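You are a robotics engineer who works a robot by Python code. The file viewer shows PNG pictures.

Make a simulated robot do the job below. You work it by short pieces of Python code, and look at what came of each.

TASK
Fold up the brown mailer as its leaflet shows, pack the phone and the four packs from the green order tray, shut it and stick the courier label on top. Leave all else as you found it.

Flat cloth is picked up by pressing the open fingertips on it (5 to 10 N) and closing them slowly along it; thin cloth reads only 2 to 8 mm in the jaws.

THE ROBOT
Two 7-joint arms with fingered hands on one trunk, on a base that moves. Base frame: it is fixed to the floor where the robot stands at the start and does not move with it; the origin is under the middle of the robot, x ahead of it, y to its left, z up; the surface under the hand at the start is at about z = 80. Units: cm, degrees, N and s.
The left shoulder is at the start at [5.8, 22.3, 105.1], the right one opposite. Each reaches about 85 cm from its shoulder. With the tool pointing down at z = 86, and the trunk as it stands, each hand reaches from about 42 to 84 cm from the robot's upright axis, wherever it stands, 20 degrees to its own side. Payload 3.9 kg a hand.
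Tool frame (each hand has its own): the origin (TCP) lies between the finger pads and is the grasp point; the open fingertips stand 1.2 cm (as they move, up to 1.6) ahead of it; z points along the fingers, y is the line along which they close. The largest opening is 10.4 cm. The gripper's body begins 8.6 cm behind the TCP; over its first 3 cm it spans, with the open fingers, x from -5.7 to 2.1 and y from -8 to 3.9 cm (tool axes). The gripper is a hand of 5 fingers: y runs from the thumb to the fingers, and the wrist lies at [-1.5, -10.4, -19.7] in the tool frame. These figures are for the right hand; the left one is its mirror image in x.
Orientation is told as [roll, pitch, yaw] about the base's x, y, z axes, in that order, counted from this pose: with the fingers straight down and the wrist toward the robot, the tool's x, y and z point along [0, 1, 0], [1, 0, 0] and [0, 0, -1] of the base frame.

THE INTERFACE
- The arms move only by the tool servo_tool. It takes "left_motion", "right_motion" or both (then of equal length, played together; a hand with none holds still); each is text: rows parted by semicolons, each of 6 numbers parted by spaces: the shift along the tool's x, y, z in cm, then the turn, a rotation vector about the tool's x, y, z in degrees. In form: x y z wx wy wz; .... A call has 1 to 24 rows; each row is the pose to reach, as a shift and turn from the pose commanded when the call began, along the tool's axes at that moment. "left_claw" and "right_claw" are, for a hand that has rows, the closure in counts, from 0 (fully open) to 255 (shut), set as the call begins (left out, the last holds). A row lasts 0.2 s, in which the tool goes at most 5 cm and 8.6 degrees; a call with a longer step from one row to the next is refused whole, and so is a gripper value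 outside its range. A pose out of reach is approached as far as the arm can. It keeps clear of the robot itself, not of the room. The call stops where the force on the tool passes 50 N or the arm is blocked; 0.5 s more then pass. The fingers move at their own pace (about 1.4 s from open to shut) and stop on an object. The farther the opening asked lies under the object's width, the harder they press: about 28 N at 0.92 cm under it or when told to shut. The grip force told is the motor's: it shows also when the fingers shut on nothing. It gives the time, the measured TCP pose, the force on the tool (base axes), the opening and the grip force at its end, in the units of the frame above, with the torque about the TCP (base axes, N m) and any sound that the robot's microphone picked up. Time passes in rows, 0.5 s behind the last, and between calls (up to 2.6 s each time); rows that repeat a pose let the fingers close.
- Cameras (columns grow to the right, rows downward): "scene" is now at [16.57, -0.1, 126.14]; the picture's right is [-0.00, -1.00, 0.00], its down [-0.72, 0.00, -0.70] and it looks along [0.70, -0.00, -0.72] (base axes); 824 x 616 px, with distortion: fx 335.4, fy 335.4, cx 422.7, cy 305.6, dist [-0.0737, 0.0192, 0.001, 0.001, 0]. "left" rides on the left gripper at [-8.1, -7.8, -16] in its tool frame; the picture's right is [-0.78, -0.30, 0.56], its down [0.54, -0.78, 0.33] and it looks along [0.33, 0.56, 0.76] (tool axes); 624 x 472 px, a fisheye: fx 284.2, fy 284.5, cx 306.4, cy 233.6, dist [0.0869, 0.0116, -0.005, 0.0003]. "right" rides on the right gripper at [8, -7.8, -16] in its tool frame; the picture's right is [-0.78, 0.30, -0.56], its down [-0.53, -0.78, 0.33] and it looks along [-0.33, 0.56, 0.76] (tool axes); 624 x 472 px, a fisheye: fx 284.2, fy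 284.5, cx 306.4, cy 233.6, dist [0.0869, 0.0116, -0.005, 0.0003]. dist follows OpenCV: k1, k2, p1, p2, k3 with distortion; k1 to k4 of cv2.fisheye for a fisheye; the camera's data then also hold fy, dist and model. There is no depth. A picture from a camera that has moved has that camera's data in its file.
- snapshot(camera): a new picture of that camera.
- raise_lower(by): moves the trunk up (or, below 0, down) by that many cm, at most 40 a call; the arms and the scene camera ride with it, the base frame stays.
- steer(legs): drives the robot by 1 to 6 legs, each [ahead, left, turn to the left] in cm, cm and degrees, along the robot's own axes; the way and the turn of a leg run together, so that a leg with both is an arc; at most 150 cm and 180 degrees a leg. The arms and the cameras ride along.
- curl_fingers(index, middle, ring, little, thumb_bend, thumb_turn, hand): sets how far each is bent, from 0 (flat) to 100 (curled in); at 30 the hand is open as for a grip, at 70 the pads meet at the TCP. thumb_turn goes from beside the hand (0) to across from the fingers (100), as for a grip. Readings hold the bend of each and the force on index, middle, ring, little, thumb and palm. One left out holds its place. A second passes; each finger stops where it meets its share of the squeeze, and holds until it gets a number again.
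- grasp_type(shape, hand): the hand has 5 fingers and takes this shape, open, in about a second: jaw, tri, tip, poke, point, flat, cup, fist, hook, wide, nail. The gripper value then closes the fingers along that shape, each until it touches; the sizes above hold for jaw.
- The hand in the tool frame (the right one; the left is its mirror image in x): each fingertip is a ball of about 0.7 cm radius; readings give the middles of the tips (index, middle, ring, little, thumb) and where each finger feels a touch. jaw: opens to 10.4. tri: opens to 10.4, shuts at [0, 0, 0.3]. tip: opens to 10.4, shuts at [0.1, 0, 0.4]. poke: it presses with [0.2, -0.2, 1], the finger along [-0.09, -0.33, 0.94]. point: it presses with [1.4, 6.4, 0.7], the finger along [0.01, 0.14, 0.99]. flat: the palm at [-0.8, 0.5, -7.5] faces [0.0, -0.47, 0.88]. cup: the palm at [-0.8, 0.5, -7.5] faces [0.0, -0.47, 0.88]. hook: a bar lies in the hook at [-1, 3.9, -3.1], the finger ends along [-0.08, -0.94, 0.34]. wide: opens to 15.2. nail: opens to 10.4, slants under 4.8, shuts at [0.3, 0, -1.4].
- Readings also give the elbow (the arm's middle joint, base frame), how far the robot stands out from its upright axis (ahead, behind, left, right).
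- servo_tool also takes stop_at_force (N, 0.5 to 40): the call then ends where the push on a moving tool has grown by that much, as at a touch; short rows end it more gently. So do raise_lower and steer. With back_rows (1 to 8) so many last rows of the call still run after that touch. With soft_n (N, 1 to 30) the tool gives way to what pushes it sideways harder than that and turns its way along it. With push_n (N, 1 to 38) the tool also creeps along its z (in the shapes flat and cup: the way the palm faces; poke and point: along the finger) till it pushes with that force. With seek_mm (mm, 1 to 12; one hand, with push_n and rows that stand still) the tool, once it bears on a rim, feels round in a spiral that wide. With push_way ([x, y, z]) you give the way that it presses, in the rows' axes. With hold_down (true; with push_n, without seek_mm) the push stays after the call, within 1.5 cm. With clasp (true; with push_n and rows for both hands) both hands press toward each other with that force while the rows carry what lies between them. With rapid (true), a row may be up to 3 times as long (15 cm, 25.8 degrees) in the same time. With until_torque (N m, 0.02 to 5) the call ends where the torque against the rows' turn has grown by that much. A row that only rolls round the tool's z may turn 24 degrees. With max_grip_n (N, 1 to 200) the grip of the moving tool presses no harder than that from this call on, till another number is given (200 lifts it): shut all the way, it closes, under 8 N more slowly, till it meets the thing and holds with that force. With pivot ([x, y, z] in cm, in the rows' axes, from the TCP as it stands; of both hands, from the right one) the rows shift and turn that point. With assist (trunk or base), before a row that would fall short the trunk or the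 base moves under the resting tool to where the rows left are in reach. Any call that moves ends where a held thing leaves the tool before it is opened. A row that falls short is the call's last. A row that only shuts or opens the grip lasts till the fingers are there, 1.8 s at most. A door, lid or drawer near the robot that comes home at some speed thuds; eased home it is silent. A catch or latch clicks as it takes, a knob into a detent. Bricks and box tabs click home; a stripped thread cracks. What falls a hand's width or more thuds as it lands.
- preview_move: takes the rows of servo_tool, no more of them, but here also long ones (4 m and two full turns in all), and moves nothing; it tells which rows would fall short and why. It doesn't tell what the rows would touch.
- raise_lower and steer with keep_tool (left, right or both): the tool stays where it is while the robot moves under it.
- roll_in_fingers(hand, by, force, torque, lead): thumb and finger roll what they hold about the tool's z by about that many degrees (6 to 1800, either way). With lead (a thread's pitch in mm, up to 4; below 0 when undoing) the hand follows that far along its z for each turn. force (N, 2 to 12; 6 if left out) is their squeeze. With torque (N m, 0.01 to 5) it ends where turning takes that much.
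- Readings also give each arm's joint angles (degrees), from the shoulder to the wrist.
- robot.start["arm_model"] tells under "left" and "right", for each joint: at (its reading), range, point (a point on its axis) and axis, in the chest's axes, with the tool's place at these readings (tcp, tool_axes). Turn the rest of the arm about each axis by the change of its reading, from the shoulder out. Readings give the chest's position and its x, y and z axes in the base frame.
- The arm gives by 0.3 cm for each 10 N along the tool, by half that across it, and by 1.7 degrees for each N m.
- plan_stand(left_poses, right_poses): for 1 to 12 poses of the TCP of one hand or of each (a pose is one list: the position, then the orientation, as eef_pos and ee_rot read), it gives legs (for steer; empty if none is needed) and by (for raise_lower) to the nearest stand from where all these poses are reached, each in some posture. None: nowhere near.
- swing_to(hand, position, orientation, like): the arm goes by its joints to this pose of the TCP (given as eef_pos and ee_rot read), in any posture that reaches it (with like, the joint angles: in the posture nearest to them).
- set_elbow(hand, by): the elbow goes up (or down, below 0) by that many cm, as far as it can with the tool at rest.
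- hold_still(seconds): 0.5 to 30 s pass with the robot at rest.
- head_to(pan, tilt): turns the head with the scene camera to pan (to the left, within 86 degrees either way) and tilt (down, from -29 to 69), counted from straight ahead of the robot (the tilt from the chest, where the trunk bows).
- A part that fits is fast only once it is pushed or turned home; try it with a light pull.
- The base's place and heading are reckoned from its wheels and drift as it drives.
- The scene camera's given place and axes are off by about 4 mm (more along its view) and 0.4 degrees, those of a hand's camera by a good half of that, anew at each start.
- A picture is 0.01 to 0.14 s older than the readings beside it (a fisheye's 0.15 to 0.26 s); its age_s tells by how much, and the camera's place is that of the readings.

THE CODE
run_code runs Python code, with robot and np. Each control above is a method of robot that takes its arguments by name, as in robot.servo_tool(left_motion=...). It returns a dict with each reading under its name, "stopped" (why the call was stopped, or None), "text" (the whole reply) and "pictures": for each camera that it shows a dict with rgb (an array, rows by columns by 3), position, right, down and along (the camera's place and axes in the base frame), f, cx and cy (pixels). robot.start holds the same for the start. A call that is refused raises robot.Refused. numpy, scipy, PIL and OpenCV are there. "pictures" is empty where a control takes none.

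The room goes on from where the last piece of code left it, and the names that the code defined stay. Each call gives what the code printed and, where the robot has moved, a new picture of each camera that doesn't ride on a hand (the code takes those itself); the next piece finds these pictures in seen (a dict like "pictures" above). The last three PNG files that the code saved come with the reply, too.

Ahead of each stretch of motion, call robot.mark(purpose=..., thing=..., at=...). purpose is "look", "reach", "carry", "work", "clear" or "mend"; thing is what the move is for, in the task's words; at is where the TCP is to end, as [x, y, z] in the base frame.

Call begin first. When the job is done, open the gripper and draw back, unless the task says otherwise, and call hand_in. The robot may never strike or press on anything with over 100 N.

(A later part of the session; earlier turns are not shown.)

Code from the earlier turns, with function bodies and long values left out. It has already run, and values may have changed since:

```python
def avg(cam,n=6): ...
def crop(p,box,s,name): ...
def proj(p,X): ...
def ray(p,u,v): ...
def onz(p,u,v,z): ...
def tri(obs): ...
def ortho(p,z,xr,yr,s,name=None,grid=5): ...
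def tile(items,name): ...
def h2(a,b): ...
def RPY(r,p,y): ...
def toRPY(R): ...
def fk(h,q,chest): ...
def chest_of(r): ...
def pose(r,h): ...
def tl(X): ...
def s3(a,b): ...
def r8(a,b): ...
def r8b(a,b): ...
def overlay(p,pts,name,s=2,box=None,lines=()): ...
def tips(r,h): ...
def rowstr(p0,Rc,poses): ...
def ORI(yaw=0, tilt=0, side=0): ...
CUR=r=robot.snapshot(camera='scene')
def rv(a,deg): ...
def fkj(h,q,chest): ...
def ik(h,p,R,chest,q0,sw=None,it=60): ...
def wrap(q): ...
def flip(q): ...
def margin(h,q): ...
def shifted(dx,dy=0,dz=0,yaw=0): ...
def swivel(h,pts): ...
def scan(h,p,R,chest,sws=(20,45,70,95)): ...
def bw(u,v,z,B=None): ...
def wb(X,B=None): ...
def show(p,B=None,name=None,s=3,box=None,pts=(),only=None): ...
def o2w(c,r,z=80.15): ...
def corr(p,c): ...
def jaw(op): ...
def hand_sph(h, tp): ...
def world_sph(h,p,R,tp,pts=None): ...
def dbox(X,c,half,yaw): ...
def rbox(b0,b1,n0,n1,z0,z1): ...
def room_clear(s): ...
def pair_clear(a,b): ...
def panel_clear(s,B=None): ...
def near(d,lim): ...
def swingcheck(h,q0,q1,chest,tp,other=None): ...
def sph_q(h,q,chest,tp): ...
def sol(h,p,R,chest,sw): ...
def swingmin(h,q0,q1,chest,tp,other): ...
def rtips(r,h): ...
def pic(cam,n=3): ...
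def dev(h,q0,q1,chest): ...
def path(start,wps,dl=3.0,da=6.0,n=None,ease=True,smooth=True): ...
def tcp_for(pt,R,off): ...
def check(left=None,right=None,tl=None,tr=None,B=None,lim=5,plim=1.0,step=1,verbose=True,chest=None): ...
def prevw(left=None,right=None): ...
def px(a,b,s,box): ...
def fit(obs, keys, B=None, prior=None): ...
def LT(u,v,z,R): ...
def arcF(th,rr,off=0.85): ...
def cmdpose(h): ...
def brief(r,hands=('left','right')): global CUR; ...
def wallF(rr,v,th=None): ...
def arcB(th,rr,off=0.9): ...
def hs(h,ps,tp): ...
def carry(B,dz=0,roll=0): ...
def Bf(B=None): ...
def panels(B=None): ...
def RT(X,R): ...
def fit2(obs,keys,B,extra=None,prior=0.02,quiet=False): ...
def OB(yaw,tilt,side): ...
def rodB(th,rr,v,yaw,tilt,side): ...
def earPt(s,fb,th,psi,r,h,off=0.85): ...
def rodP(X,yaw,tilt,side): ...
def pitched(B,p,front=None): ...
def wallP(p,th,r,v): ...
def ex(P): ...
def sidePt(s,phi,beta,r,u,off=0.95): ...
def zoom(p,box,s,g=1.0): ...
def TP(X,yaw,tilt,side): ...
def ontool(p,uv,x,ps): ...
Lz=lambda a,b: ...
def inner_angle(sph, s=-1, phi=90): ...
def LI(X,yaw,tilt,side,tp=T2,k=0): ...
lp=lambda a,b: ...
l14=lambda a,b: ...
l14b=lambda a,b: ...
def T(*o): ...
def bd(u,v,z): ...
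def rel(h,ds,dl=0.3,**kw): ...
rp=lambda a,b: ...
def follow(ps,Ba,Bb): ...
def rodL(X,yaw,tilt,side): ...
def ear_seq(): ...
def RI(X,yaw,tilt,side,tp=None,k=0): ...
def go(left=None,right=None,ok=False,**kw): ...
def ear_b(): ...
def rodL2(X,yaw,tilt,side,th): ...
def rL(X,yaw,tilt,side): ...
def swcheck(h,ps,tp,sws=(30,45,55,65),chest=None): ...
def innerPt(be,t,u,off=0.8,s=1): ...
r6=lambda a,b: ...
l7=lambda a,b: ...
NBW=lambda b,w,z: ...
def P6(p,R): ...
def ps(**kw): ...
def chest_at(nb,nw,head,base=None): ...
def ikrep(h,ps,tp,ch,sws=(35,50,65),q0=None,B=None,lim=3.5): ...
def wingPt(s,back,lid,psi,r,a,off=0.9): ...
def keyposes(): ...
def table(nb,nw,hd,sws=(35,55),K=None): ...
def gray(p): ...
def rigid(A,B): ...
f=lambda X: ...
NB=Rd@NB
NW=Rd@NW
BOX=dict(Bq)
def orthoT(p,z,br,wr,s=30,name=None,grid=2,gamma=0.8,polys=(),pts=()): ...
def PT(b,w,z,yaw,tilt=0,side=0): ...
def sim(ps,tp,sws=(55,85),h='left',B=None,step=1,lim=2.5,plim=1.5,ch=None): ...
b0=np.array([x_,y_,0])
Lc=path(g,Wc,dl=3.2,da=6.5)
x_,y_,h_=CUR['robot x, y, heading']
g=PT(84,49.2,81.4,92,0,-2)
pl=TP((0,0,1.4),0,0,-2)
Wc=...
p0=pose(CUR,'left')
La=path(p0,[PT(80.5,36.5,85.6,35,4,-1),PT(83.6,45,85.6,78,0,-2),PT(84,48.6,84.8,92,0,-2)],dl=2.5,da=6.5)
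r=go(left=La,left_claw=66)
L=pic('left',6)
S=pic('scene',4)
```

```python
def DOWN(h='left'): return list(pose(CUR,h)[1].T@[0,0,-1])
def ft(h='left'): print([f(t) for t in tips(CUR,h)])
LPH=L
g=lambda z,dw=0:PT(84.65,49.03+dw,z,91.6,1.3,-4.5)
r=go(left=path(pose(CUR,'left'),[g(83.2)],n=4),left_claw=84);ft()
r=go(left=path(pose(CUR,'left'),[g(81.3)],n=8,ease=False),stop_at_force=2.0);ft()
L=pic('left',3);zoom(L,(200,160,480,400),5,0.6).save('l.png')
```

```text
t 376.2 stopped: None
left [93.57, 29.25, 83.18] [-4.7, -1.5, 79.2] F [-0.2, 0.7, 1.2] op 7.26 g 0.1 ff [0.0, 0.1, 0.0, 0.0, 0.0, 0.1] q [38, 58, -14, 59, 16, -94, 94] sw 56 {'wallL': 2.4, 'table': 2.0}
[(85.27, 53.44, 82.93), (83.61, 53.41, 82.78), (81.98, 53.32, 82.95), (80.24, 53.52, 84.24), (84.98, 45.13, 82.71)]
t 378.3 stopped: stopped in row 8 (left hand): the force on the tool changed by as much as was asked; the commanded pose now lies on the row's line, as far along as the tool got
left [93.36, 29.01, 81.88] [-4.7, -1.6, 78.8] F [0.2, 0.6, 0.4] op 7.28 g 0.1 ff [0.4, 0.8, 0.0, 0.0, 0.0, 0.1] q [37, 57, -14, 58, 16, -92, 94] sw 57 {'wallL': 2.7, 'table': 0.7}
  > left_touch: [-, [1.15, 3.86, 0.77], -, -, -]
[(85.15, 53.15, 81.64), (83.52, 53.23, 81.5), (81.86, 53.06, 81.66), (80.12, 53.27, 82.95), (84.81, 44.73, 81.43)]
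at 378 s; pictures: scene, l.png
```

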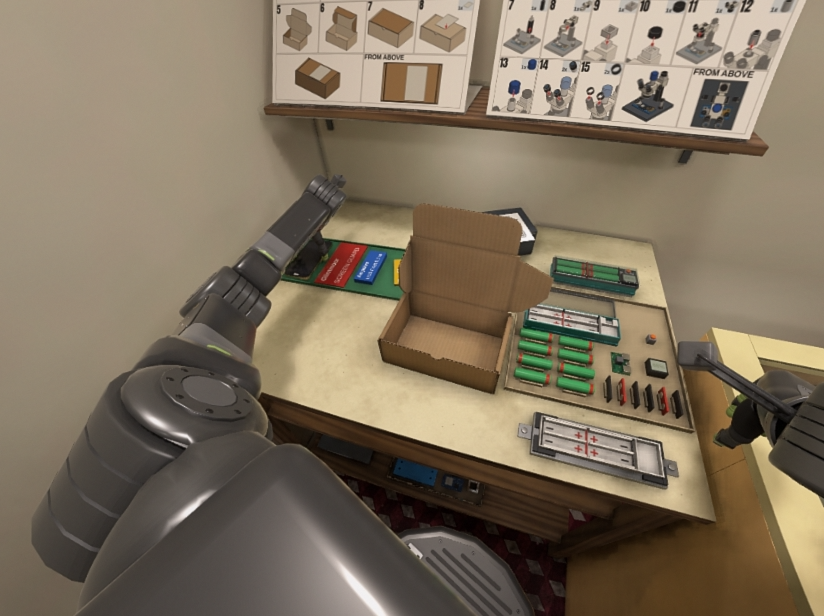

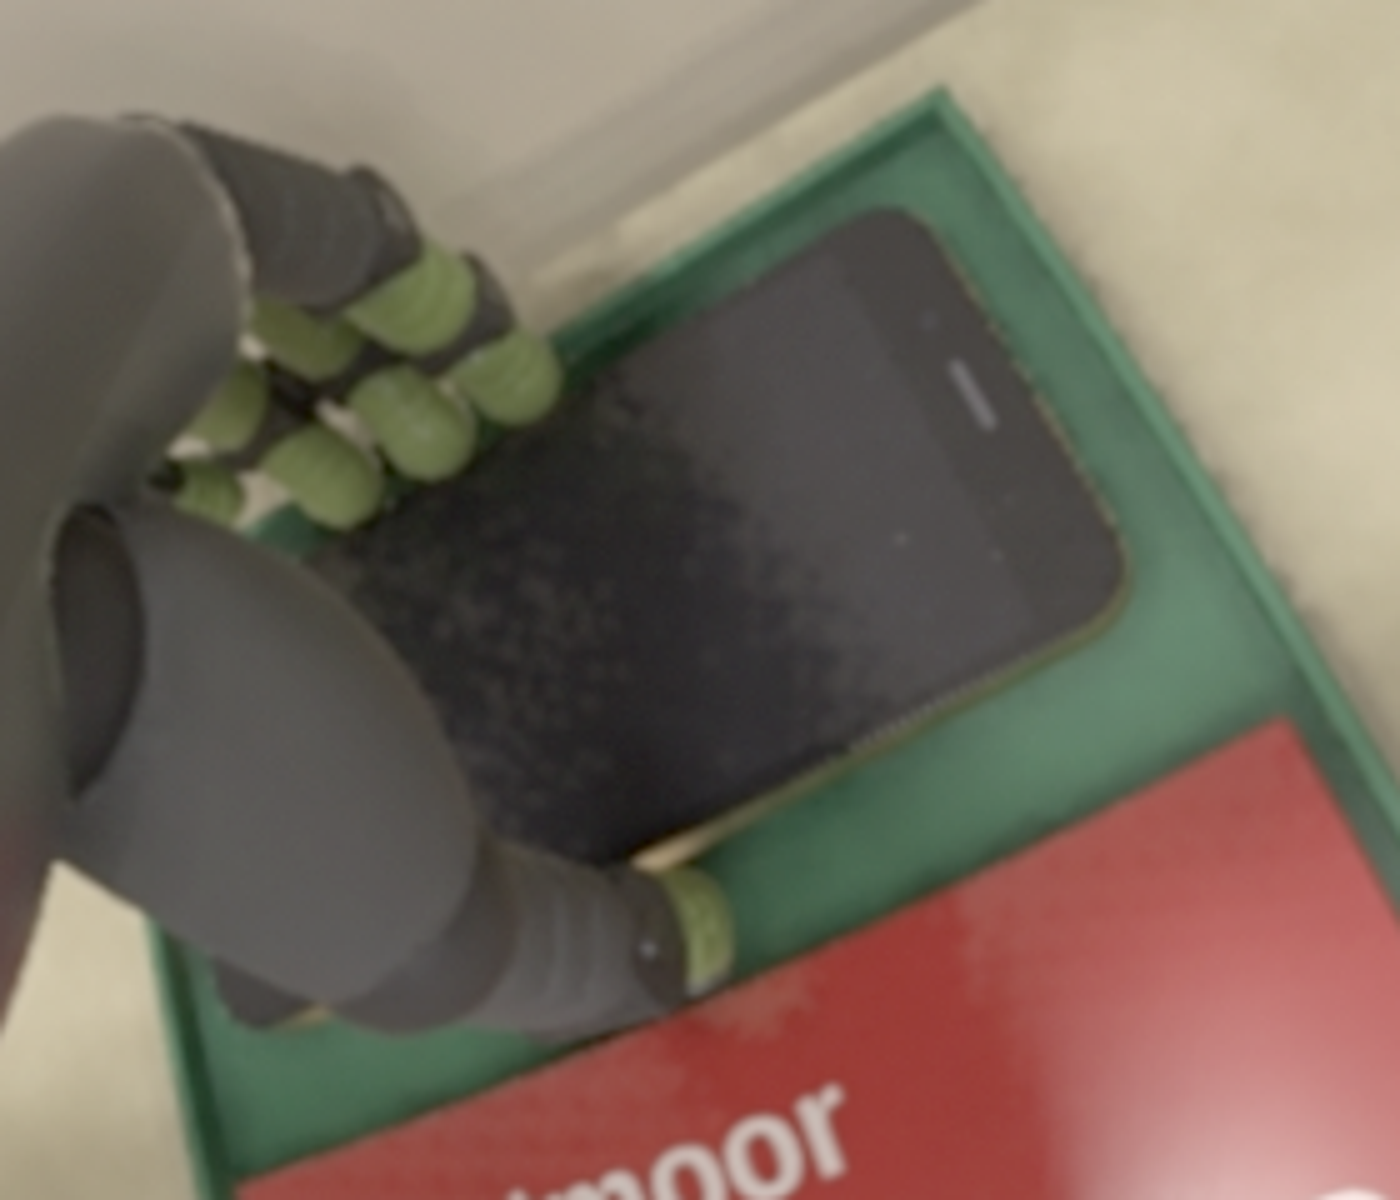

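```python
robot.mark(purpose='work',thing='phone (nudge it off the rim)',at=g(81.4,-0.3)[0].round(1).tolist())
p,R=pose(CUR,'left');dv=R[:,1].copy();dv[2]=0
rows=[(p+dv*a,R) for a in (0,0,-0.2,-0.45,-0.65,-0.65,-0.5,-0.3,-0.25,-0.25,-0.25)]
r=go(left=rows,keep=True,prev=False,push_n=3.5,push_way=DOWN());ft()
L=pic('left',3);zoom(L,(200,160,480,400),5,0.6).save('l.png');orthoT(L,81.05,(74,96),(36,58),40,'o.png',gamma=0.6,pts=tips(CUR,'left')[[0,1,2,4]])
```

```text
t 381.1 stopped: None
left [93.28, 28.65, 81.47] [-4.7, -1.5, 78.8] F [0.18, 0.39, 1.22] op 6.77 g 0.0 ff [0.0, 0.9, 0.0, 0.0, 0.8, 0.0] q [36, 57, -14, 59, 16, -92, 95] sw 57 {'table': 0.3}
  > left_touch: [-, [1.4, 4.09, 1.13], -, -, [0.54, -4.65, 1.03]]
[(85.15, 52.78, 81.22), (83.51, 52.67, 81.09), (81.86, 52.69, 81.24), (80.12, 52.9, 82.53), (84.74, 44.3, 81.08)]
at 381 s; pictures: scene, l.png, o.png
```

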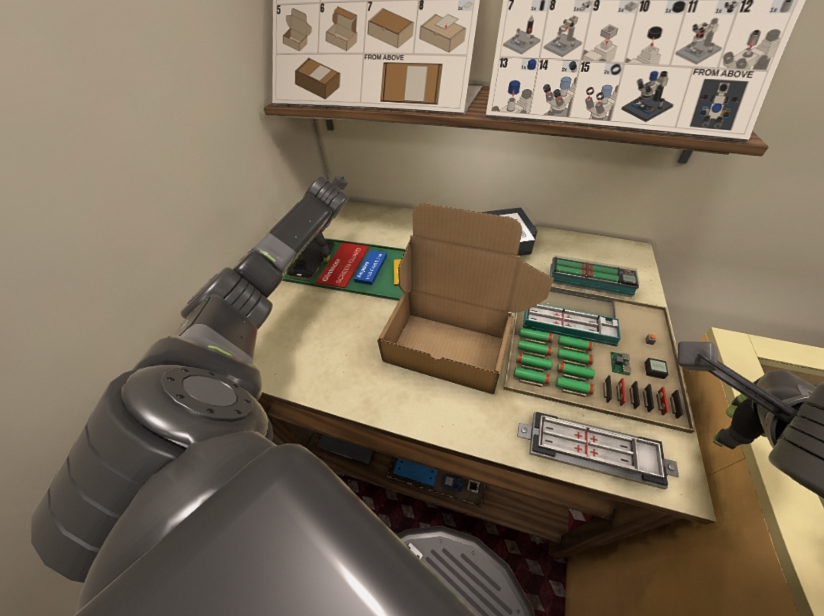

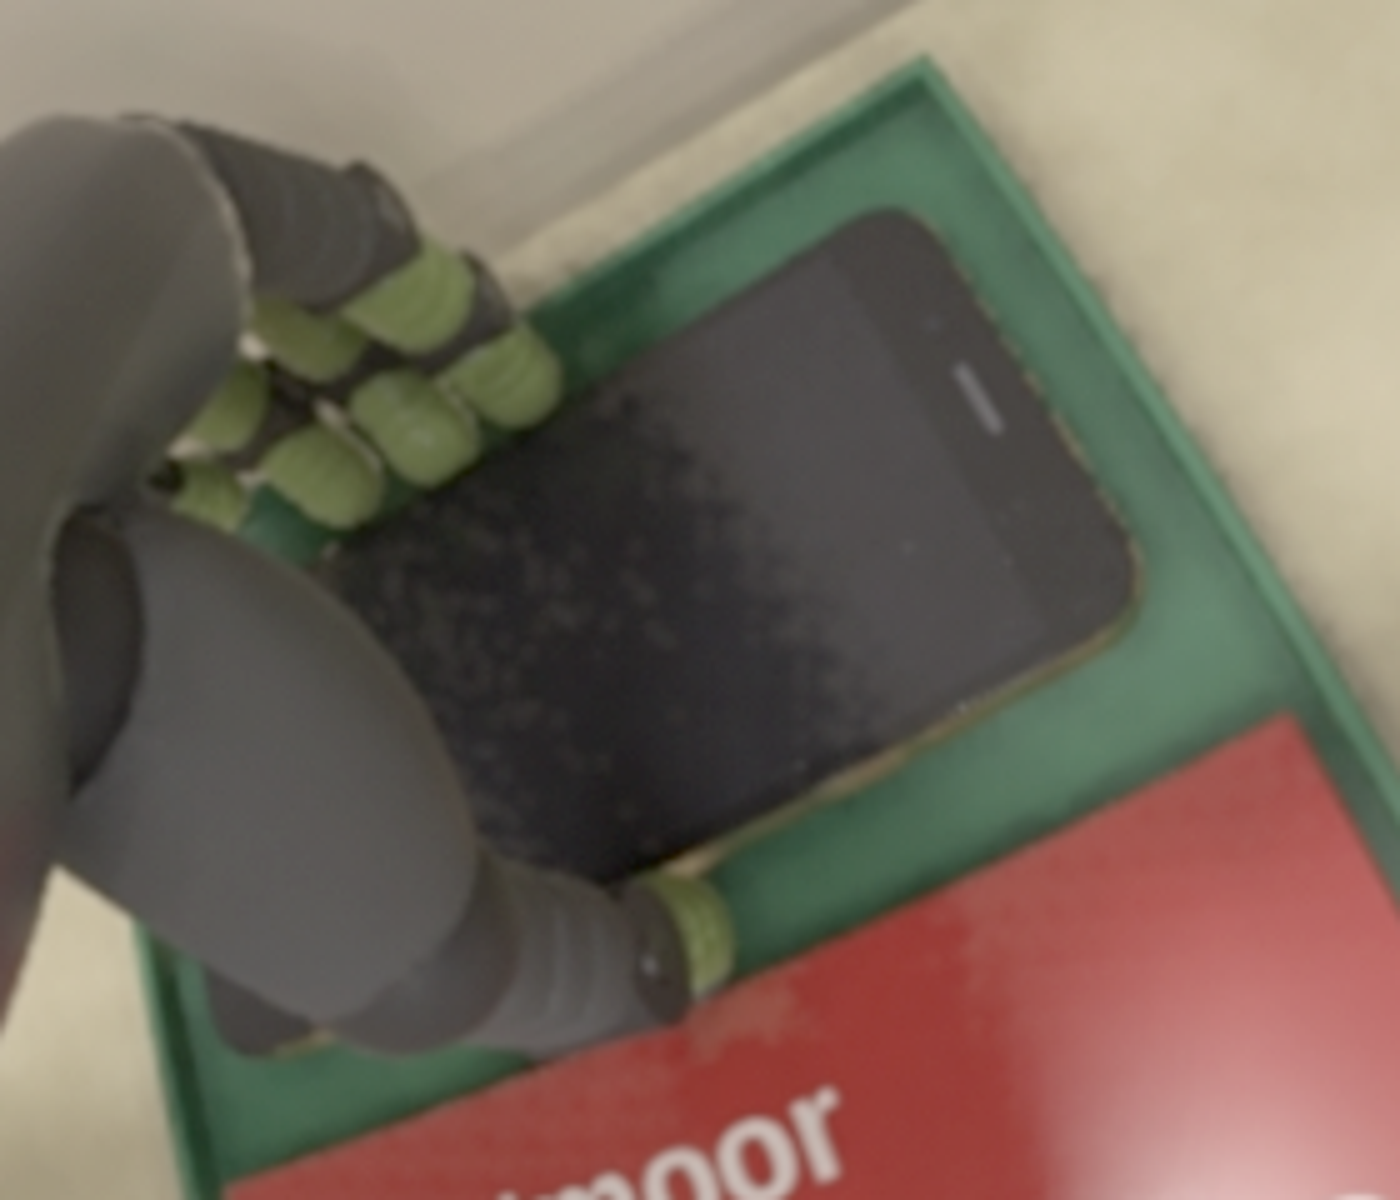

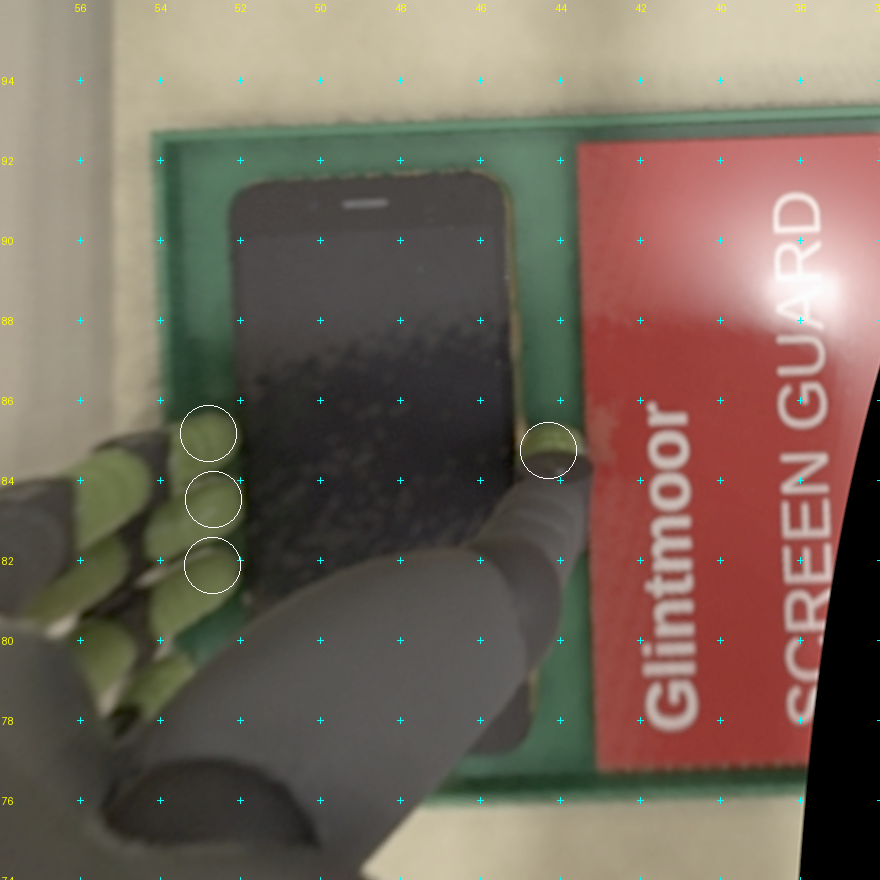

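```python
robot.mark(purpose='carry',thing='phone',at=bw(0,0,1.5).round(1).tolist())
pp=pose(CUR,'left')
r=go(left=[pp]*4,keep=True,prev=False,left_claw=140,max_grip_n=22,push_n=4,push_way=DOWN());ft()
pp=pose(CUR,'left');GZ=pp[0][2]
r=go(left=path(pp,[(pp[0]+[0,0,2.4],pp[1])],n=4,ease=False),keep=True,prev=False,ok=True);ft()
L=pic('left',3);S=pic('scene',3);zoom(L,(200,160,480,400),5,0.6).save('l.png');zoom(S,(260,200,400,310),10,0.6).save('s.png')
```

```text
t 382.7 stopped: None
left [93.33, 28.49, 81.67] [-4.7, -1.5, 78.6] F [-1.05, -2.07, 4.72] op 5.96 g 21.8 ff [9.6, 5.6, 1.9, 0.0, 19.3, 0.0] q [36, 57, -14, 59, 16, -92, 95] sw 57 {'table': 0.5}
  > left_touch: [[-0.5, 3.63, 0.72], [1.12, 3.48, 0.47], [2.72, 3.5, 0.36], -, [0.05, -3.49, 0.45]]
[(85.29, 52.36, 81.51), (83.51, 52.48, 81.27), (81.86, 52.14, 81.52), (80.28, 51.89, 82.64), (84.85, 44.5, 81.23)]
t 384.3 stopped: stopped in row 4 (left hand): the held thing left the tool; the commanded pose is now the measured one
left [93.3, 28.71, 84.02] [-4.6, -1.3, 78.7] F [0.2, -0.4, 0.7] op 4.68 g 0.1 ff [0.0, 0.0, 0.0, 0.0, 0.0, 0.0] q [38, 58, -14, 61, 16, -95, 93] sw 56 {'table': 2.9}
[(85.21, 51.67, 83.7), (83.56, 51.63, 83.64), (81.88, 51.79, 83.83), (80.23, 51.84, 84.95), (84.68, 45.55, 83.62)]
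at 384 s; pictures: scene, l.png, s.png
```

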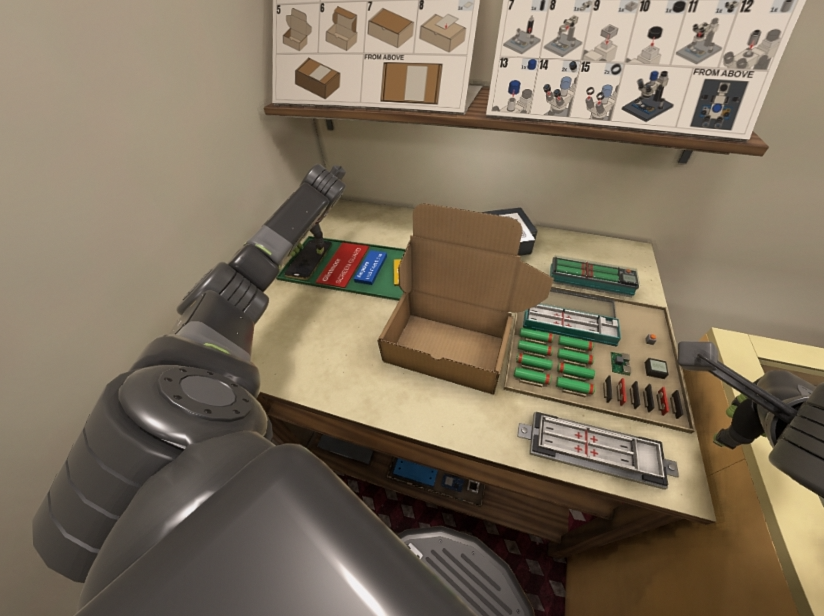

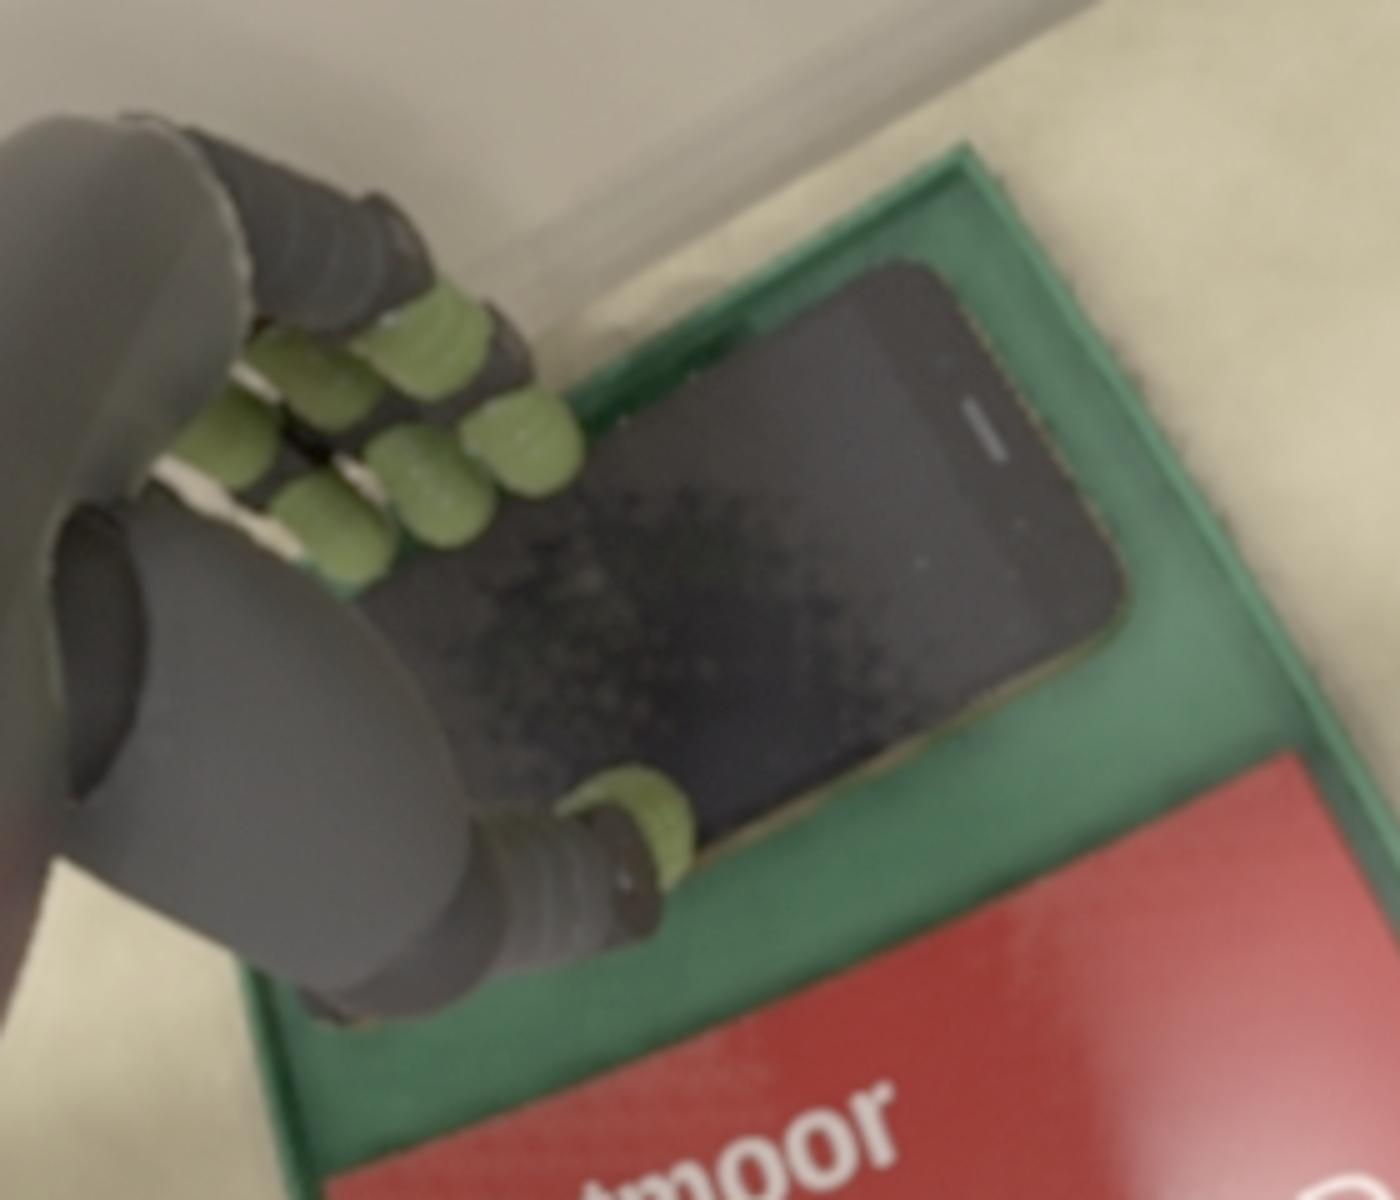

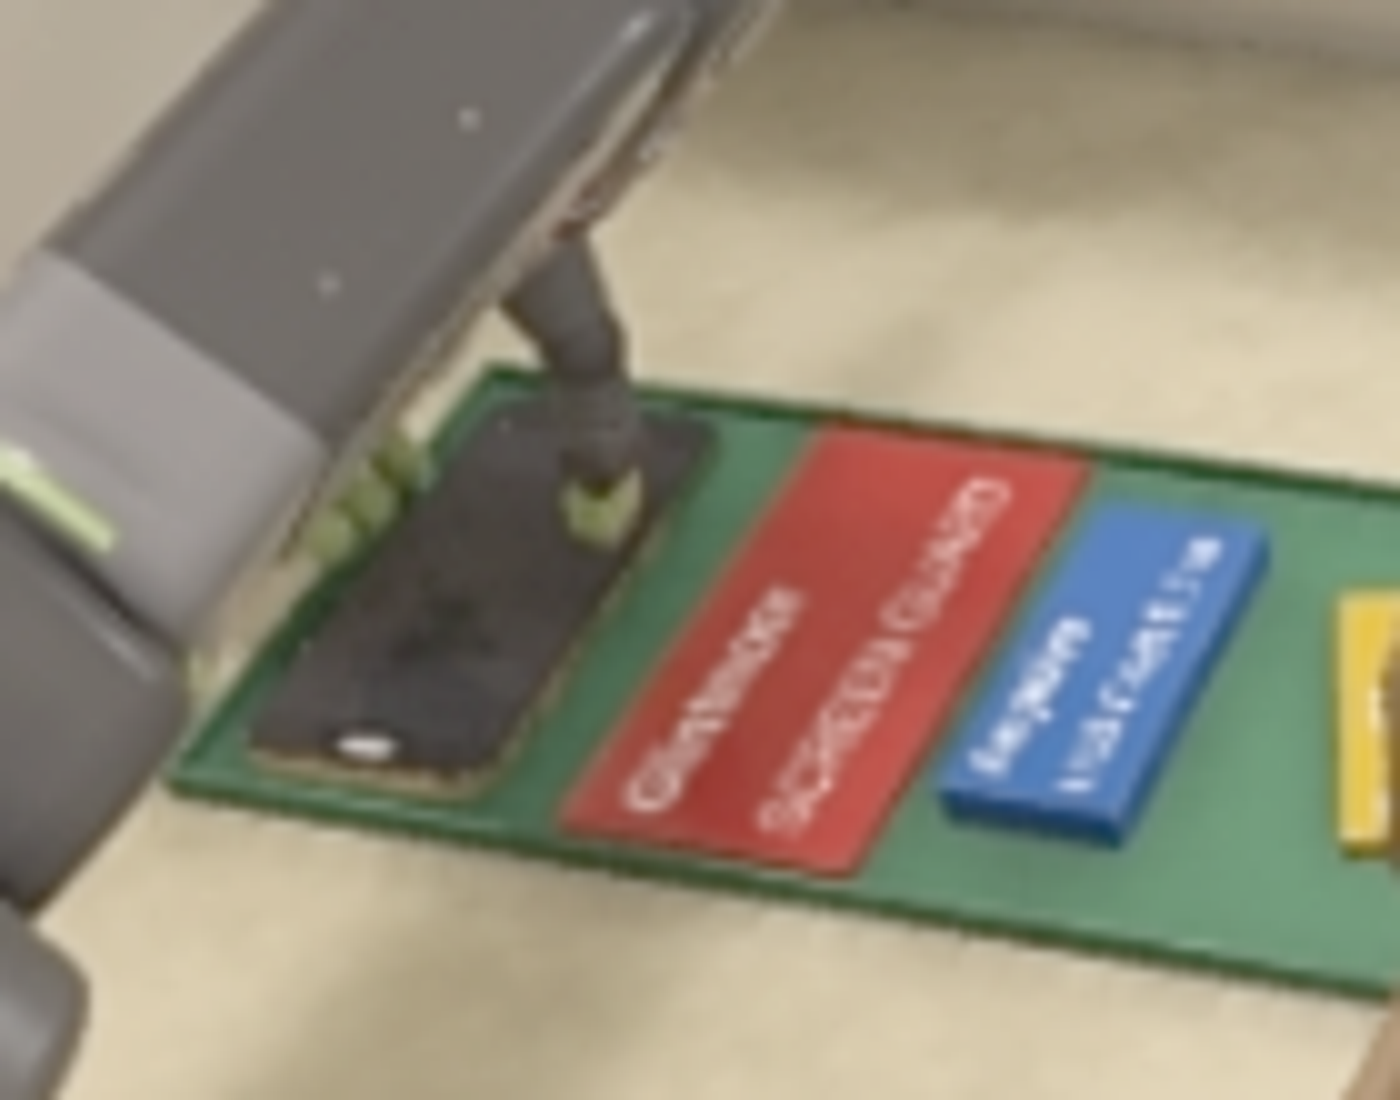

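```python
orthoT(L,81.05,(74,96),(36,58),40,'o.png',gamma=0.6,pts=tips(CUR,'left')[[0,1,2,4]])
print(CUR['text'])
```

```text
t: 384.3
left_eef_pos: [93.3, 28.71, 84.02]
left_ee_rot: [-4.6, -1.3, 78.7]
left_contact_force: [0.2, -0.4, 0.7]
left_wrist_torque: [-0.02, -0.01, 0.01]
left_opening: 4.68
left_grip_force: 0.1
left_shape: jaw
left_bend: [52.0, 52.0, 52.0, 52.0, 52.0, 100.0]
left_finger forces: [0.0, 0.0, 0.0, 0.0, 0.0, 0.0]
left_fingertips: [[-0.6, 2.99, 0.44], [1.05, 2.99, 0.36], [2.7, 3.2, 0.05], [4.26, 3.32, -1.2], [0.08, -3.11, 0.32]]
left_joint angles: [37.7, 58.0, -13.5, 60.6, 16.1, -95.4, 93.4]
left_elbow: [58.77, 26.03, 101.27]
right_eef_pos: [46.08, -42.41, 95.21]
right_ee_rot: [-0.5, -7.1, -48.1]
right_contact_force: [-0.1, 0.0, 0.6]
right_wrist_torque: [0.04, -0.03, 0.01]
right_opening: 2.63
right_grip_force: 0.0
right_shape: jaw
right_bend: [59.0, 59.0, 59.0, 59.0, 60.0, 100.0]
right_finger forces: [0.0, 0.0, 0.0, 0.0, 0.0, 0.1]
right_fingertips: [[0.56, 2.11, 0.44], [-1.05, 2.01, 0.35], [-2.7, 2.18, 0.01], [-4.28, 2.33, -1.14], [0.07, -2.26, 0.32]]
right_joint angles: [91.8, 40.4, -90.5, 130.4, 44.6, -98.6, 99.1]
right_elbow: [17.11, -57.22, 113.85]
left joints allow a turn about the tool's z of: [140.0, -30.0]
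trunk travel left (down, up): [-26.3, 12.9]
robot x, y, heading: [18.04, -6.33, -35.5]
stands out: [49.2, 38.7, 77.9, 48.1]
chest position: [17.22, -5.39, 114.67]
chest axes: [[0.8113, -0.5814, -0.0619], [0.5824, 0.8129, -0.0016], [0.0512, -0.0348, 0.9981]]
head pan, tilt: [39.9, 44.9]
stops so far: 1
stopped in row 4 (left hand): the held thing left the tool; the commanded pose is now the measured one
at 384 s; pictures: o.png
```

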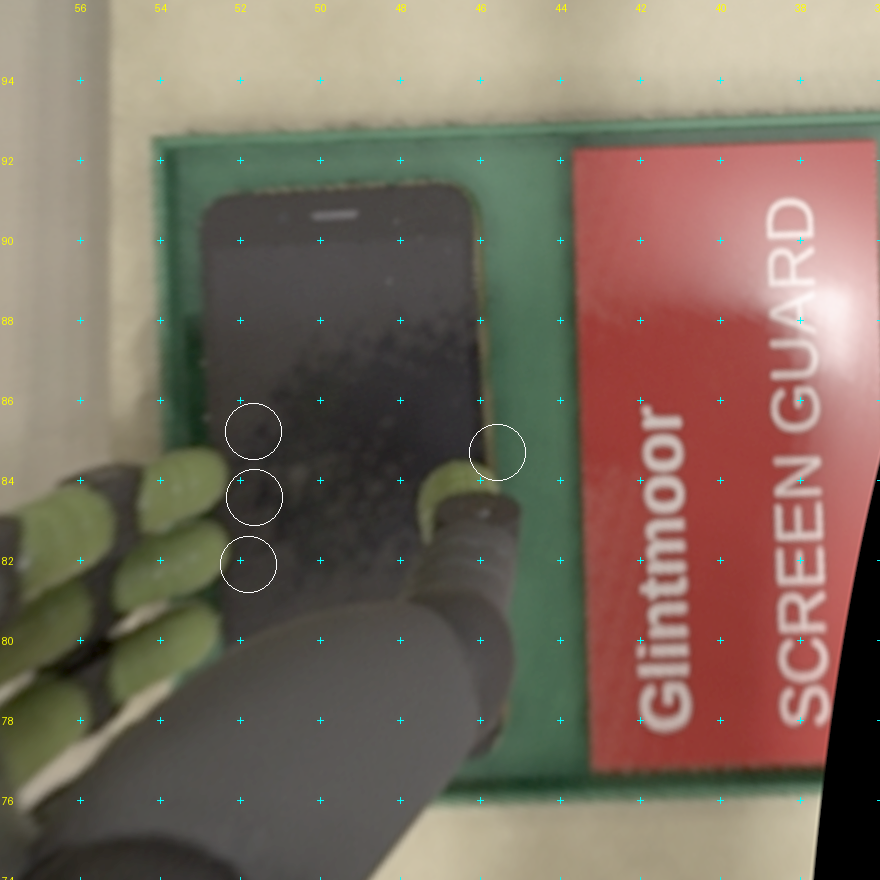

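```python
robot.mark(purpose='mend',thing='phone',at=NBW(84.5,48.8,81.4).round(1).tolist())
r=robot.grasp_type(shape='tri',hand='left');brief(r,['left']);print(CUR['left_fingertips'],CUR['left_bend'])
g=lambda z,dw=0:PT(84.5,48.95+dw,z,92.3,1.0,0)
r=go(left=path(pose(CUR,'left'),[g(83.0)],n=4),left_claw=82);ft();print(CUR['left_fingertips'],CUR['left_bend'])
L=pic('left',3);zoom(L,(200,160,480,400),5,0.6).save('l.png')
```

```text
t 385.2 stopped: None
left [93.3, 28.71, 84.01] [-4.6, -1.3, 78.7] F [-0.2, 0.9, -0.4] op 9.86 g 0.1 ff [0.1, 0.0, 0.1, 0.0, 0.0, 0.0] q [38, 58, -14, 61, 16, -95, 93] sw 56 {'wallL': 1.9, 'table': 2.9}
[[-0.91, 5.8, 0.22], [0.98, 5.91, 0.44], [2.45, -0.7, -5.29], [3.7, -0.91, -5.54], [0.01, -5.87, 0.18]] [30.0, 30.0, 93.0, 93.0, 33.0, 97.0]
t 386.5 stopped: None
left [93.38, 29.07, 82.87] [0.2, -1.0, 79.4] F [0.1, 0.1, 0.3] op 7.03 g 0.0 ff [0.1, 0.0, 0.0, 0.1, 0.0, 0.0] q [44, 56, -16, 53, 14, -96, 89] sw 54 {'wallL': 2.6, 'table': 1.8}
[(85.42, 53.28, 82.59), (83.6, 53.18, 82.55), (82.21, 48.08, 88.46), (81.11, 47.97, 89.02), (84.78, 44.69, 82.5)]
[[-0.93, 4.22, 0.35], [0.89, 4.19, 0.4], [2.49, -0.75, -5.6], [3.6, -0.81, -6.15], [0.04, -4.34, 0.29]] [43.0, 43.0, 95.0, 96.0, 43.0, 99.0]
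at 387 s; pictures: scene, l.png
```

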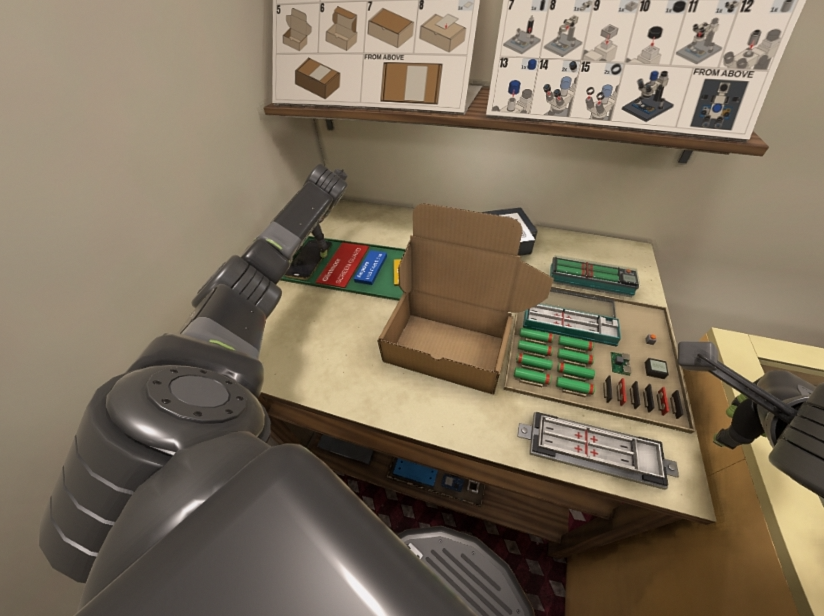

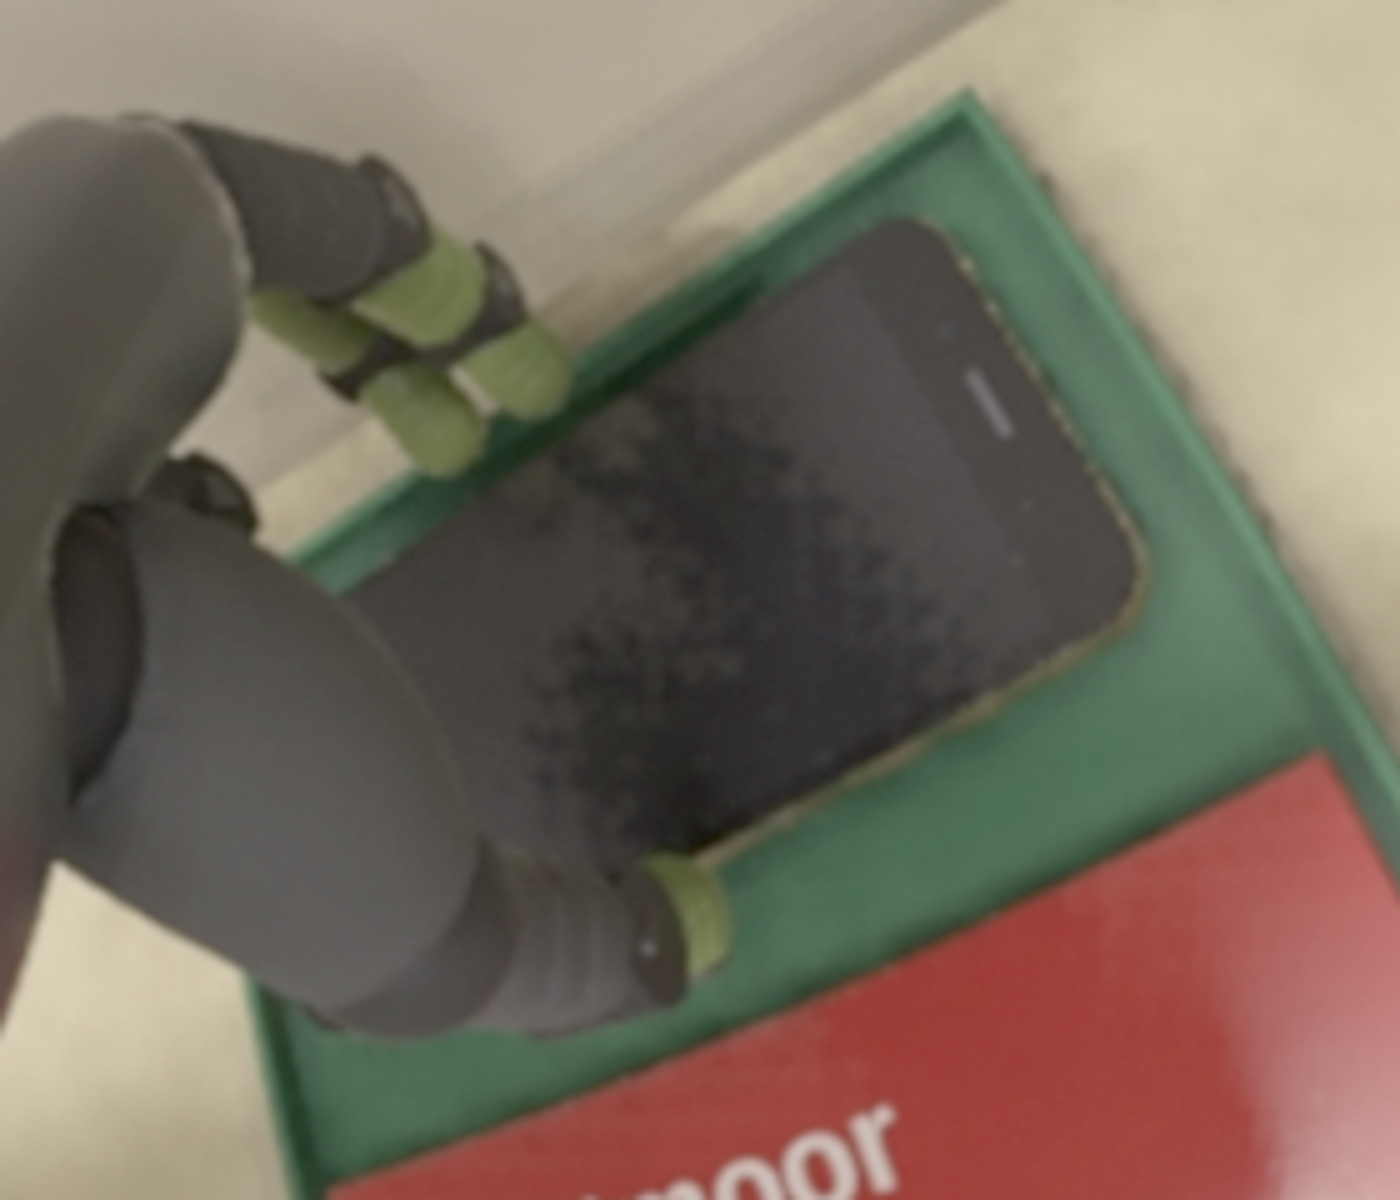

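```python
g=lambda z,dw=0:PT(84.4,48.95+dw,z,92.3,0.2,0)
r=go(left=path(pose(CUR,'left'),[g(82.2),g(81.3)],n=7,ease=False),stop_at_force=2.0);ft()
p,R=pose(CUR,'left');dv=R[:,1].copy();dv[2]=0
rows=[(p+dv*a,R) for a in (0,-0.2,-0.45,-0.65,-0.65,-0.5,-0.3,-0.25)]
r=go(left=rows,keep=True,prev=False,push_n=3.5,push_way=DOWN());ft()
pp=pose(CUR,'left')
r=go(left=[pp]*4,keep=True,prev=False,push_n=9,push_way=DOWN());ft()
pp=pose(CUR,'left')
assert max(t[2] for t in tips(CUR,'left')[[0,1,4]])<81.2
r=go(left=[pp]*3,keep=True,prev=False,left_claw=125,max_grip_n=12);ft();print(CUR['left_fingertips'])
L=pic('left',3);zoom(L,(200,160,480,400),5,0.6).save('l.png')
```

```text
t 388.4 stopped: stopped in row 7 (left hand): the force on the tool changed by as much as was asked; the commanded pose now lies on the row's line, as far along as the tool got
left [93.05, 29.2, 81.88] [-0.5, -0.7, 79.4] F [-0.2, -0.4, 0.3] op 7.12 g 0.1 ff [0.4, 0.1, 0.0, 0.1, 0.1, 0.1] q [41, 56, -16, 54, 15, -95, 90] sw 54 {'wallL': 2.5, 'table': 0.8}
[(85.09, 53.38, 81.59), (83.24, 53.35, 81.49), (81.79, 48.16, 87.45), (80.68, 48.05, 87.99), (84.43, 44.74, 81.54)]
t 390.5 stopped: None
left [93.12, 28.66, 81.61] [-0.4, -0.2, 79.4] F [0.3, 0.7, 0.4] op 7.07 g 0.1 ff [0.5, 0.0, 0.0, 0.0, 0.0, 0.0] q [41, 55, -15, 53, 15, -95, 91] sw 54 {'table': 0.5}
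  > left_touch: [[-0.92, 3.57, 0.47], -, -, -, -]
[(85.29, 52.71, 81.17), (83.38, 52.77, 81.23), (81.99, 47.7, 87.19), (80.88, 47.59, 87.73), (84.62, 44.23, 81.3)]
t 391.7 stopped: None
left [92.98, 28.76, 81.39] [-0.7, -0.6, 79.4] F [0.65, -0.23, 6.72] op 7.14 g 0.1 ff [0.1, 6.5, 0.0, 0.0, 3.0, 0.0] q [41, 55, -15, 53, 14, -94, 91] sw 54 {'wallL': 3.0, 'table': 0.3}
  > left_touch: [-, [1.2, 4.14, 1.19], -, -, [-0.32, -4.89, 1.05]]
[(85.1, 52.79, 81.0), (83.22, 52.84, 81.03), (81.8, 47.73, 86.95), (80.69, 47.62, 87.49), (84.54, 44.26, 81.0)]
t 392.9 stopped: None
left [92.95, 28.88, 81.47] [-0.6, -0.8, 79.5] F [1.17, 0.69, 9.09] op 6.87 g 7.8 ff [0.1, 6.1, 0.1, 0.1, 3.4, 0.0] q [41, 55, -16, 53, 14, -94, 91] sw 54 {'wallL': 3.0, 'table': 0.3}
  > left_touch: [-, [1.17, 4.01, 1.22], -, -, [-0.34, -4.79, 1.07]]
[(85.0, 52.86, 81.16), (83.28, 52.66, 81.1), (81.76, 47.81, 87.03), (80.65, 47.7, 87.57), (84.49, 44.37, 81.07)]
[[-0.88, 4.08, 0.38], [0.84, 3.95, 0.42], [2.49, -0.75, -5.6], [3.6, -0.81, -6.15], [-0.04, -4.38, 0.34]]
at 393 s; pictures: scene, l.png
```

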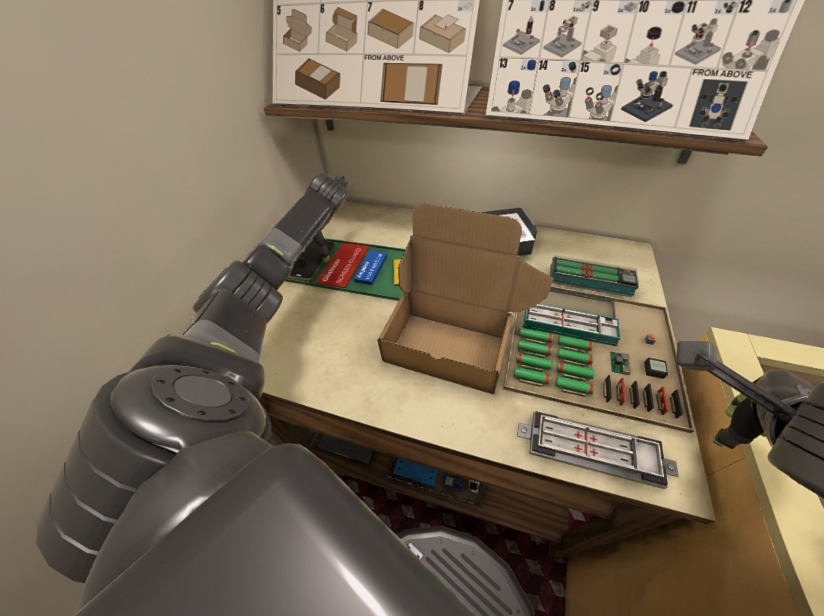

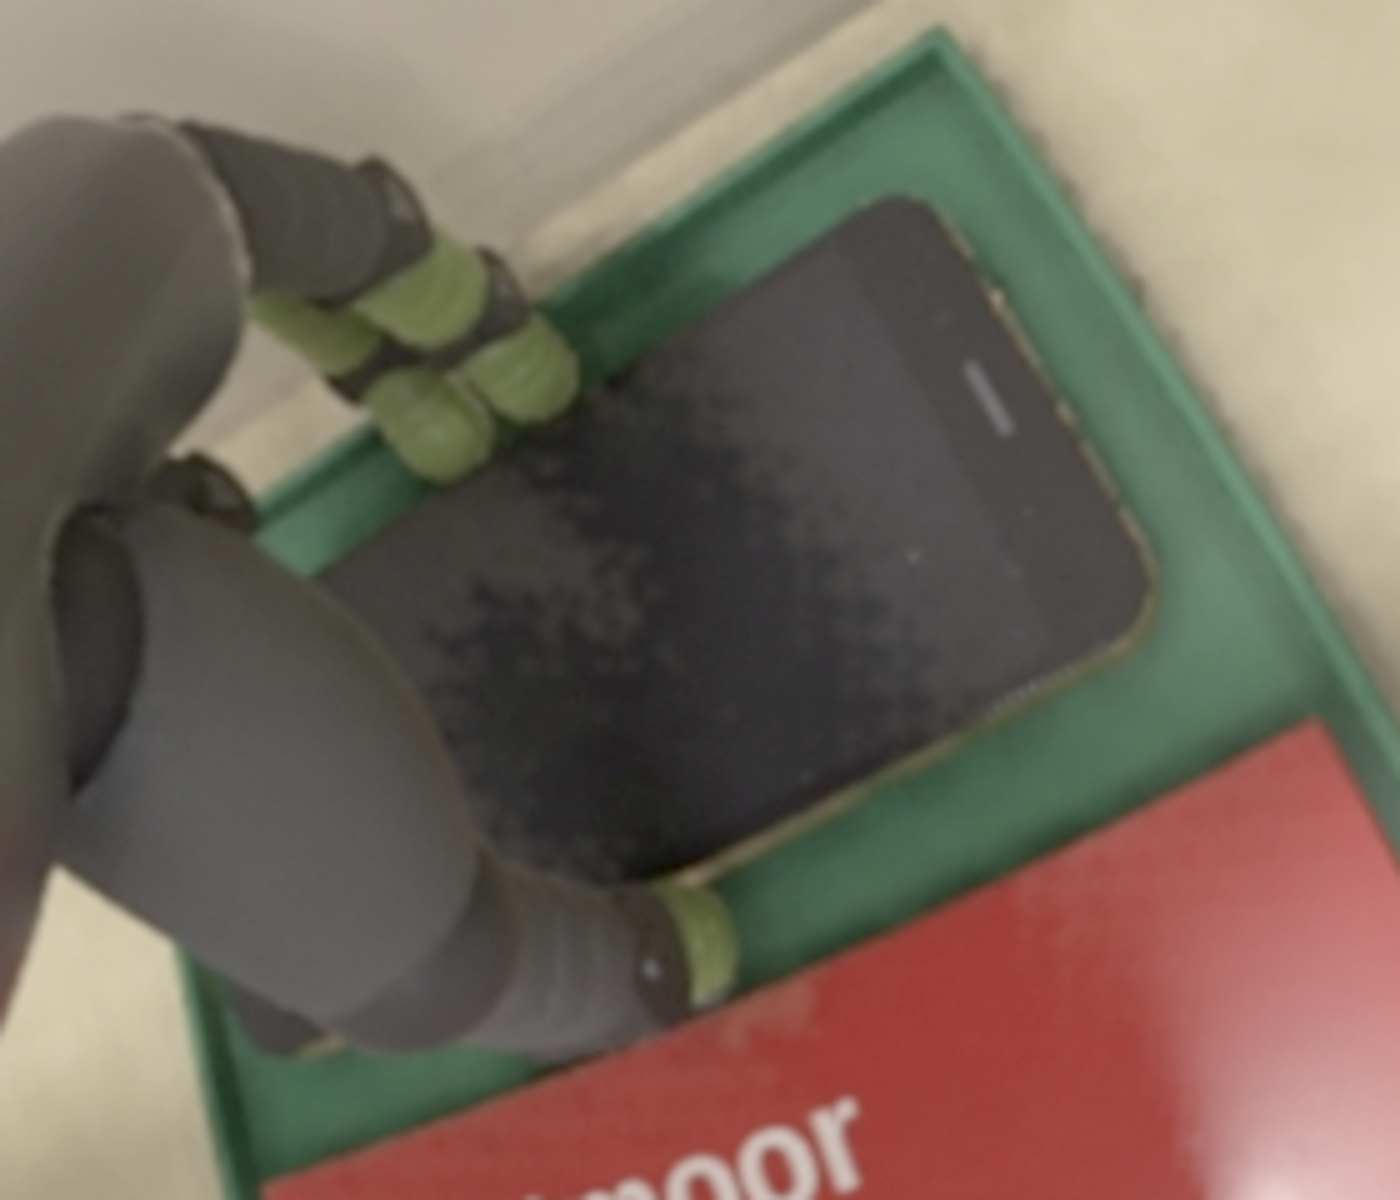

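```python
pp=pose(CUR,'left');q=(pp[0]+[0,0,0.06],pp[1])
r=go(left=[q]*5,keep=True,prev=False,left_claw=160,max_grip_n=15);ft();print(CUR['left_fingertips'])
L=pic('left',3);zoom(L,(200,160,480,400),5,0.6).save('l.png')
```

```text
t 394.1 stopped: None
left [93.09, 28.74, 81.43] [-0.7, -0.2, 79.5] F [0.63, -0.87, 8.09] op 6.39 g 14.9 ff [6.9, 10.1, 0.0, 0.1, 16.6, 0.1] q [41, 55, -15, 53, 15, -94, 91] sw 54 {'wallL': 3.0, 'table': 0.3}
  > left_touch: [[-0.77, 3.36, 0.35], [0.98, 3.57, 0.72], -, -, [-0.1, -3.97, 0.5]]
[(85.19, 52.45, 81.03), (83.45, 52.44, 81.15), (81.86, 47.96, 87.82), (80.61, 47.86, 88.26), (84.69, 44.6, 81.18)]
[[-0.89, 3.78, 0.42], [0.84, 3.84, 0.28], [2.53, -0.55, -6.42], [3.78, -0.6, -6.88], [-0.08, -4.04, 0.24]]
at 394 s; pictures: scene, l.png
```

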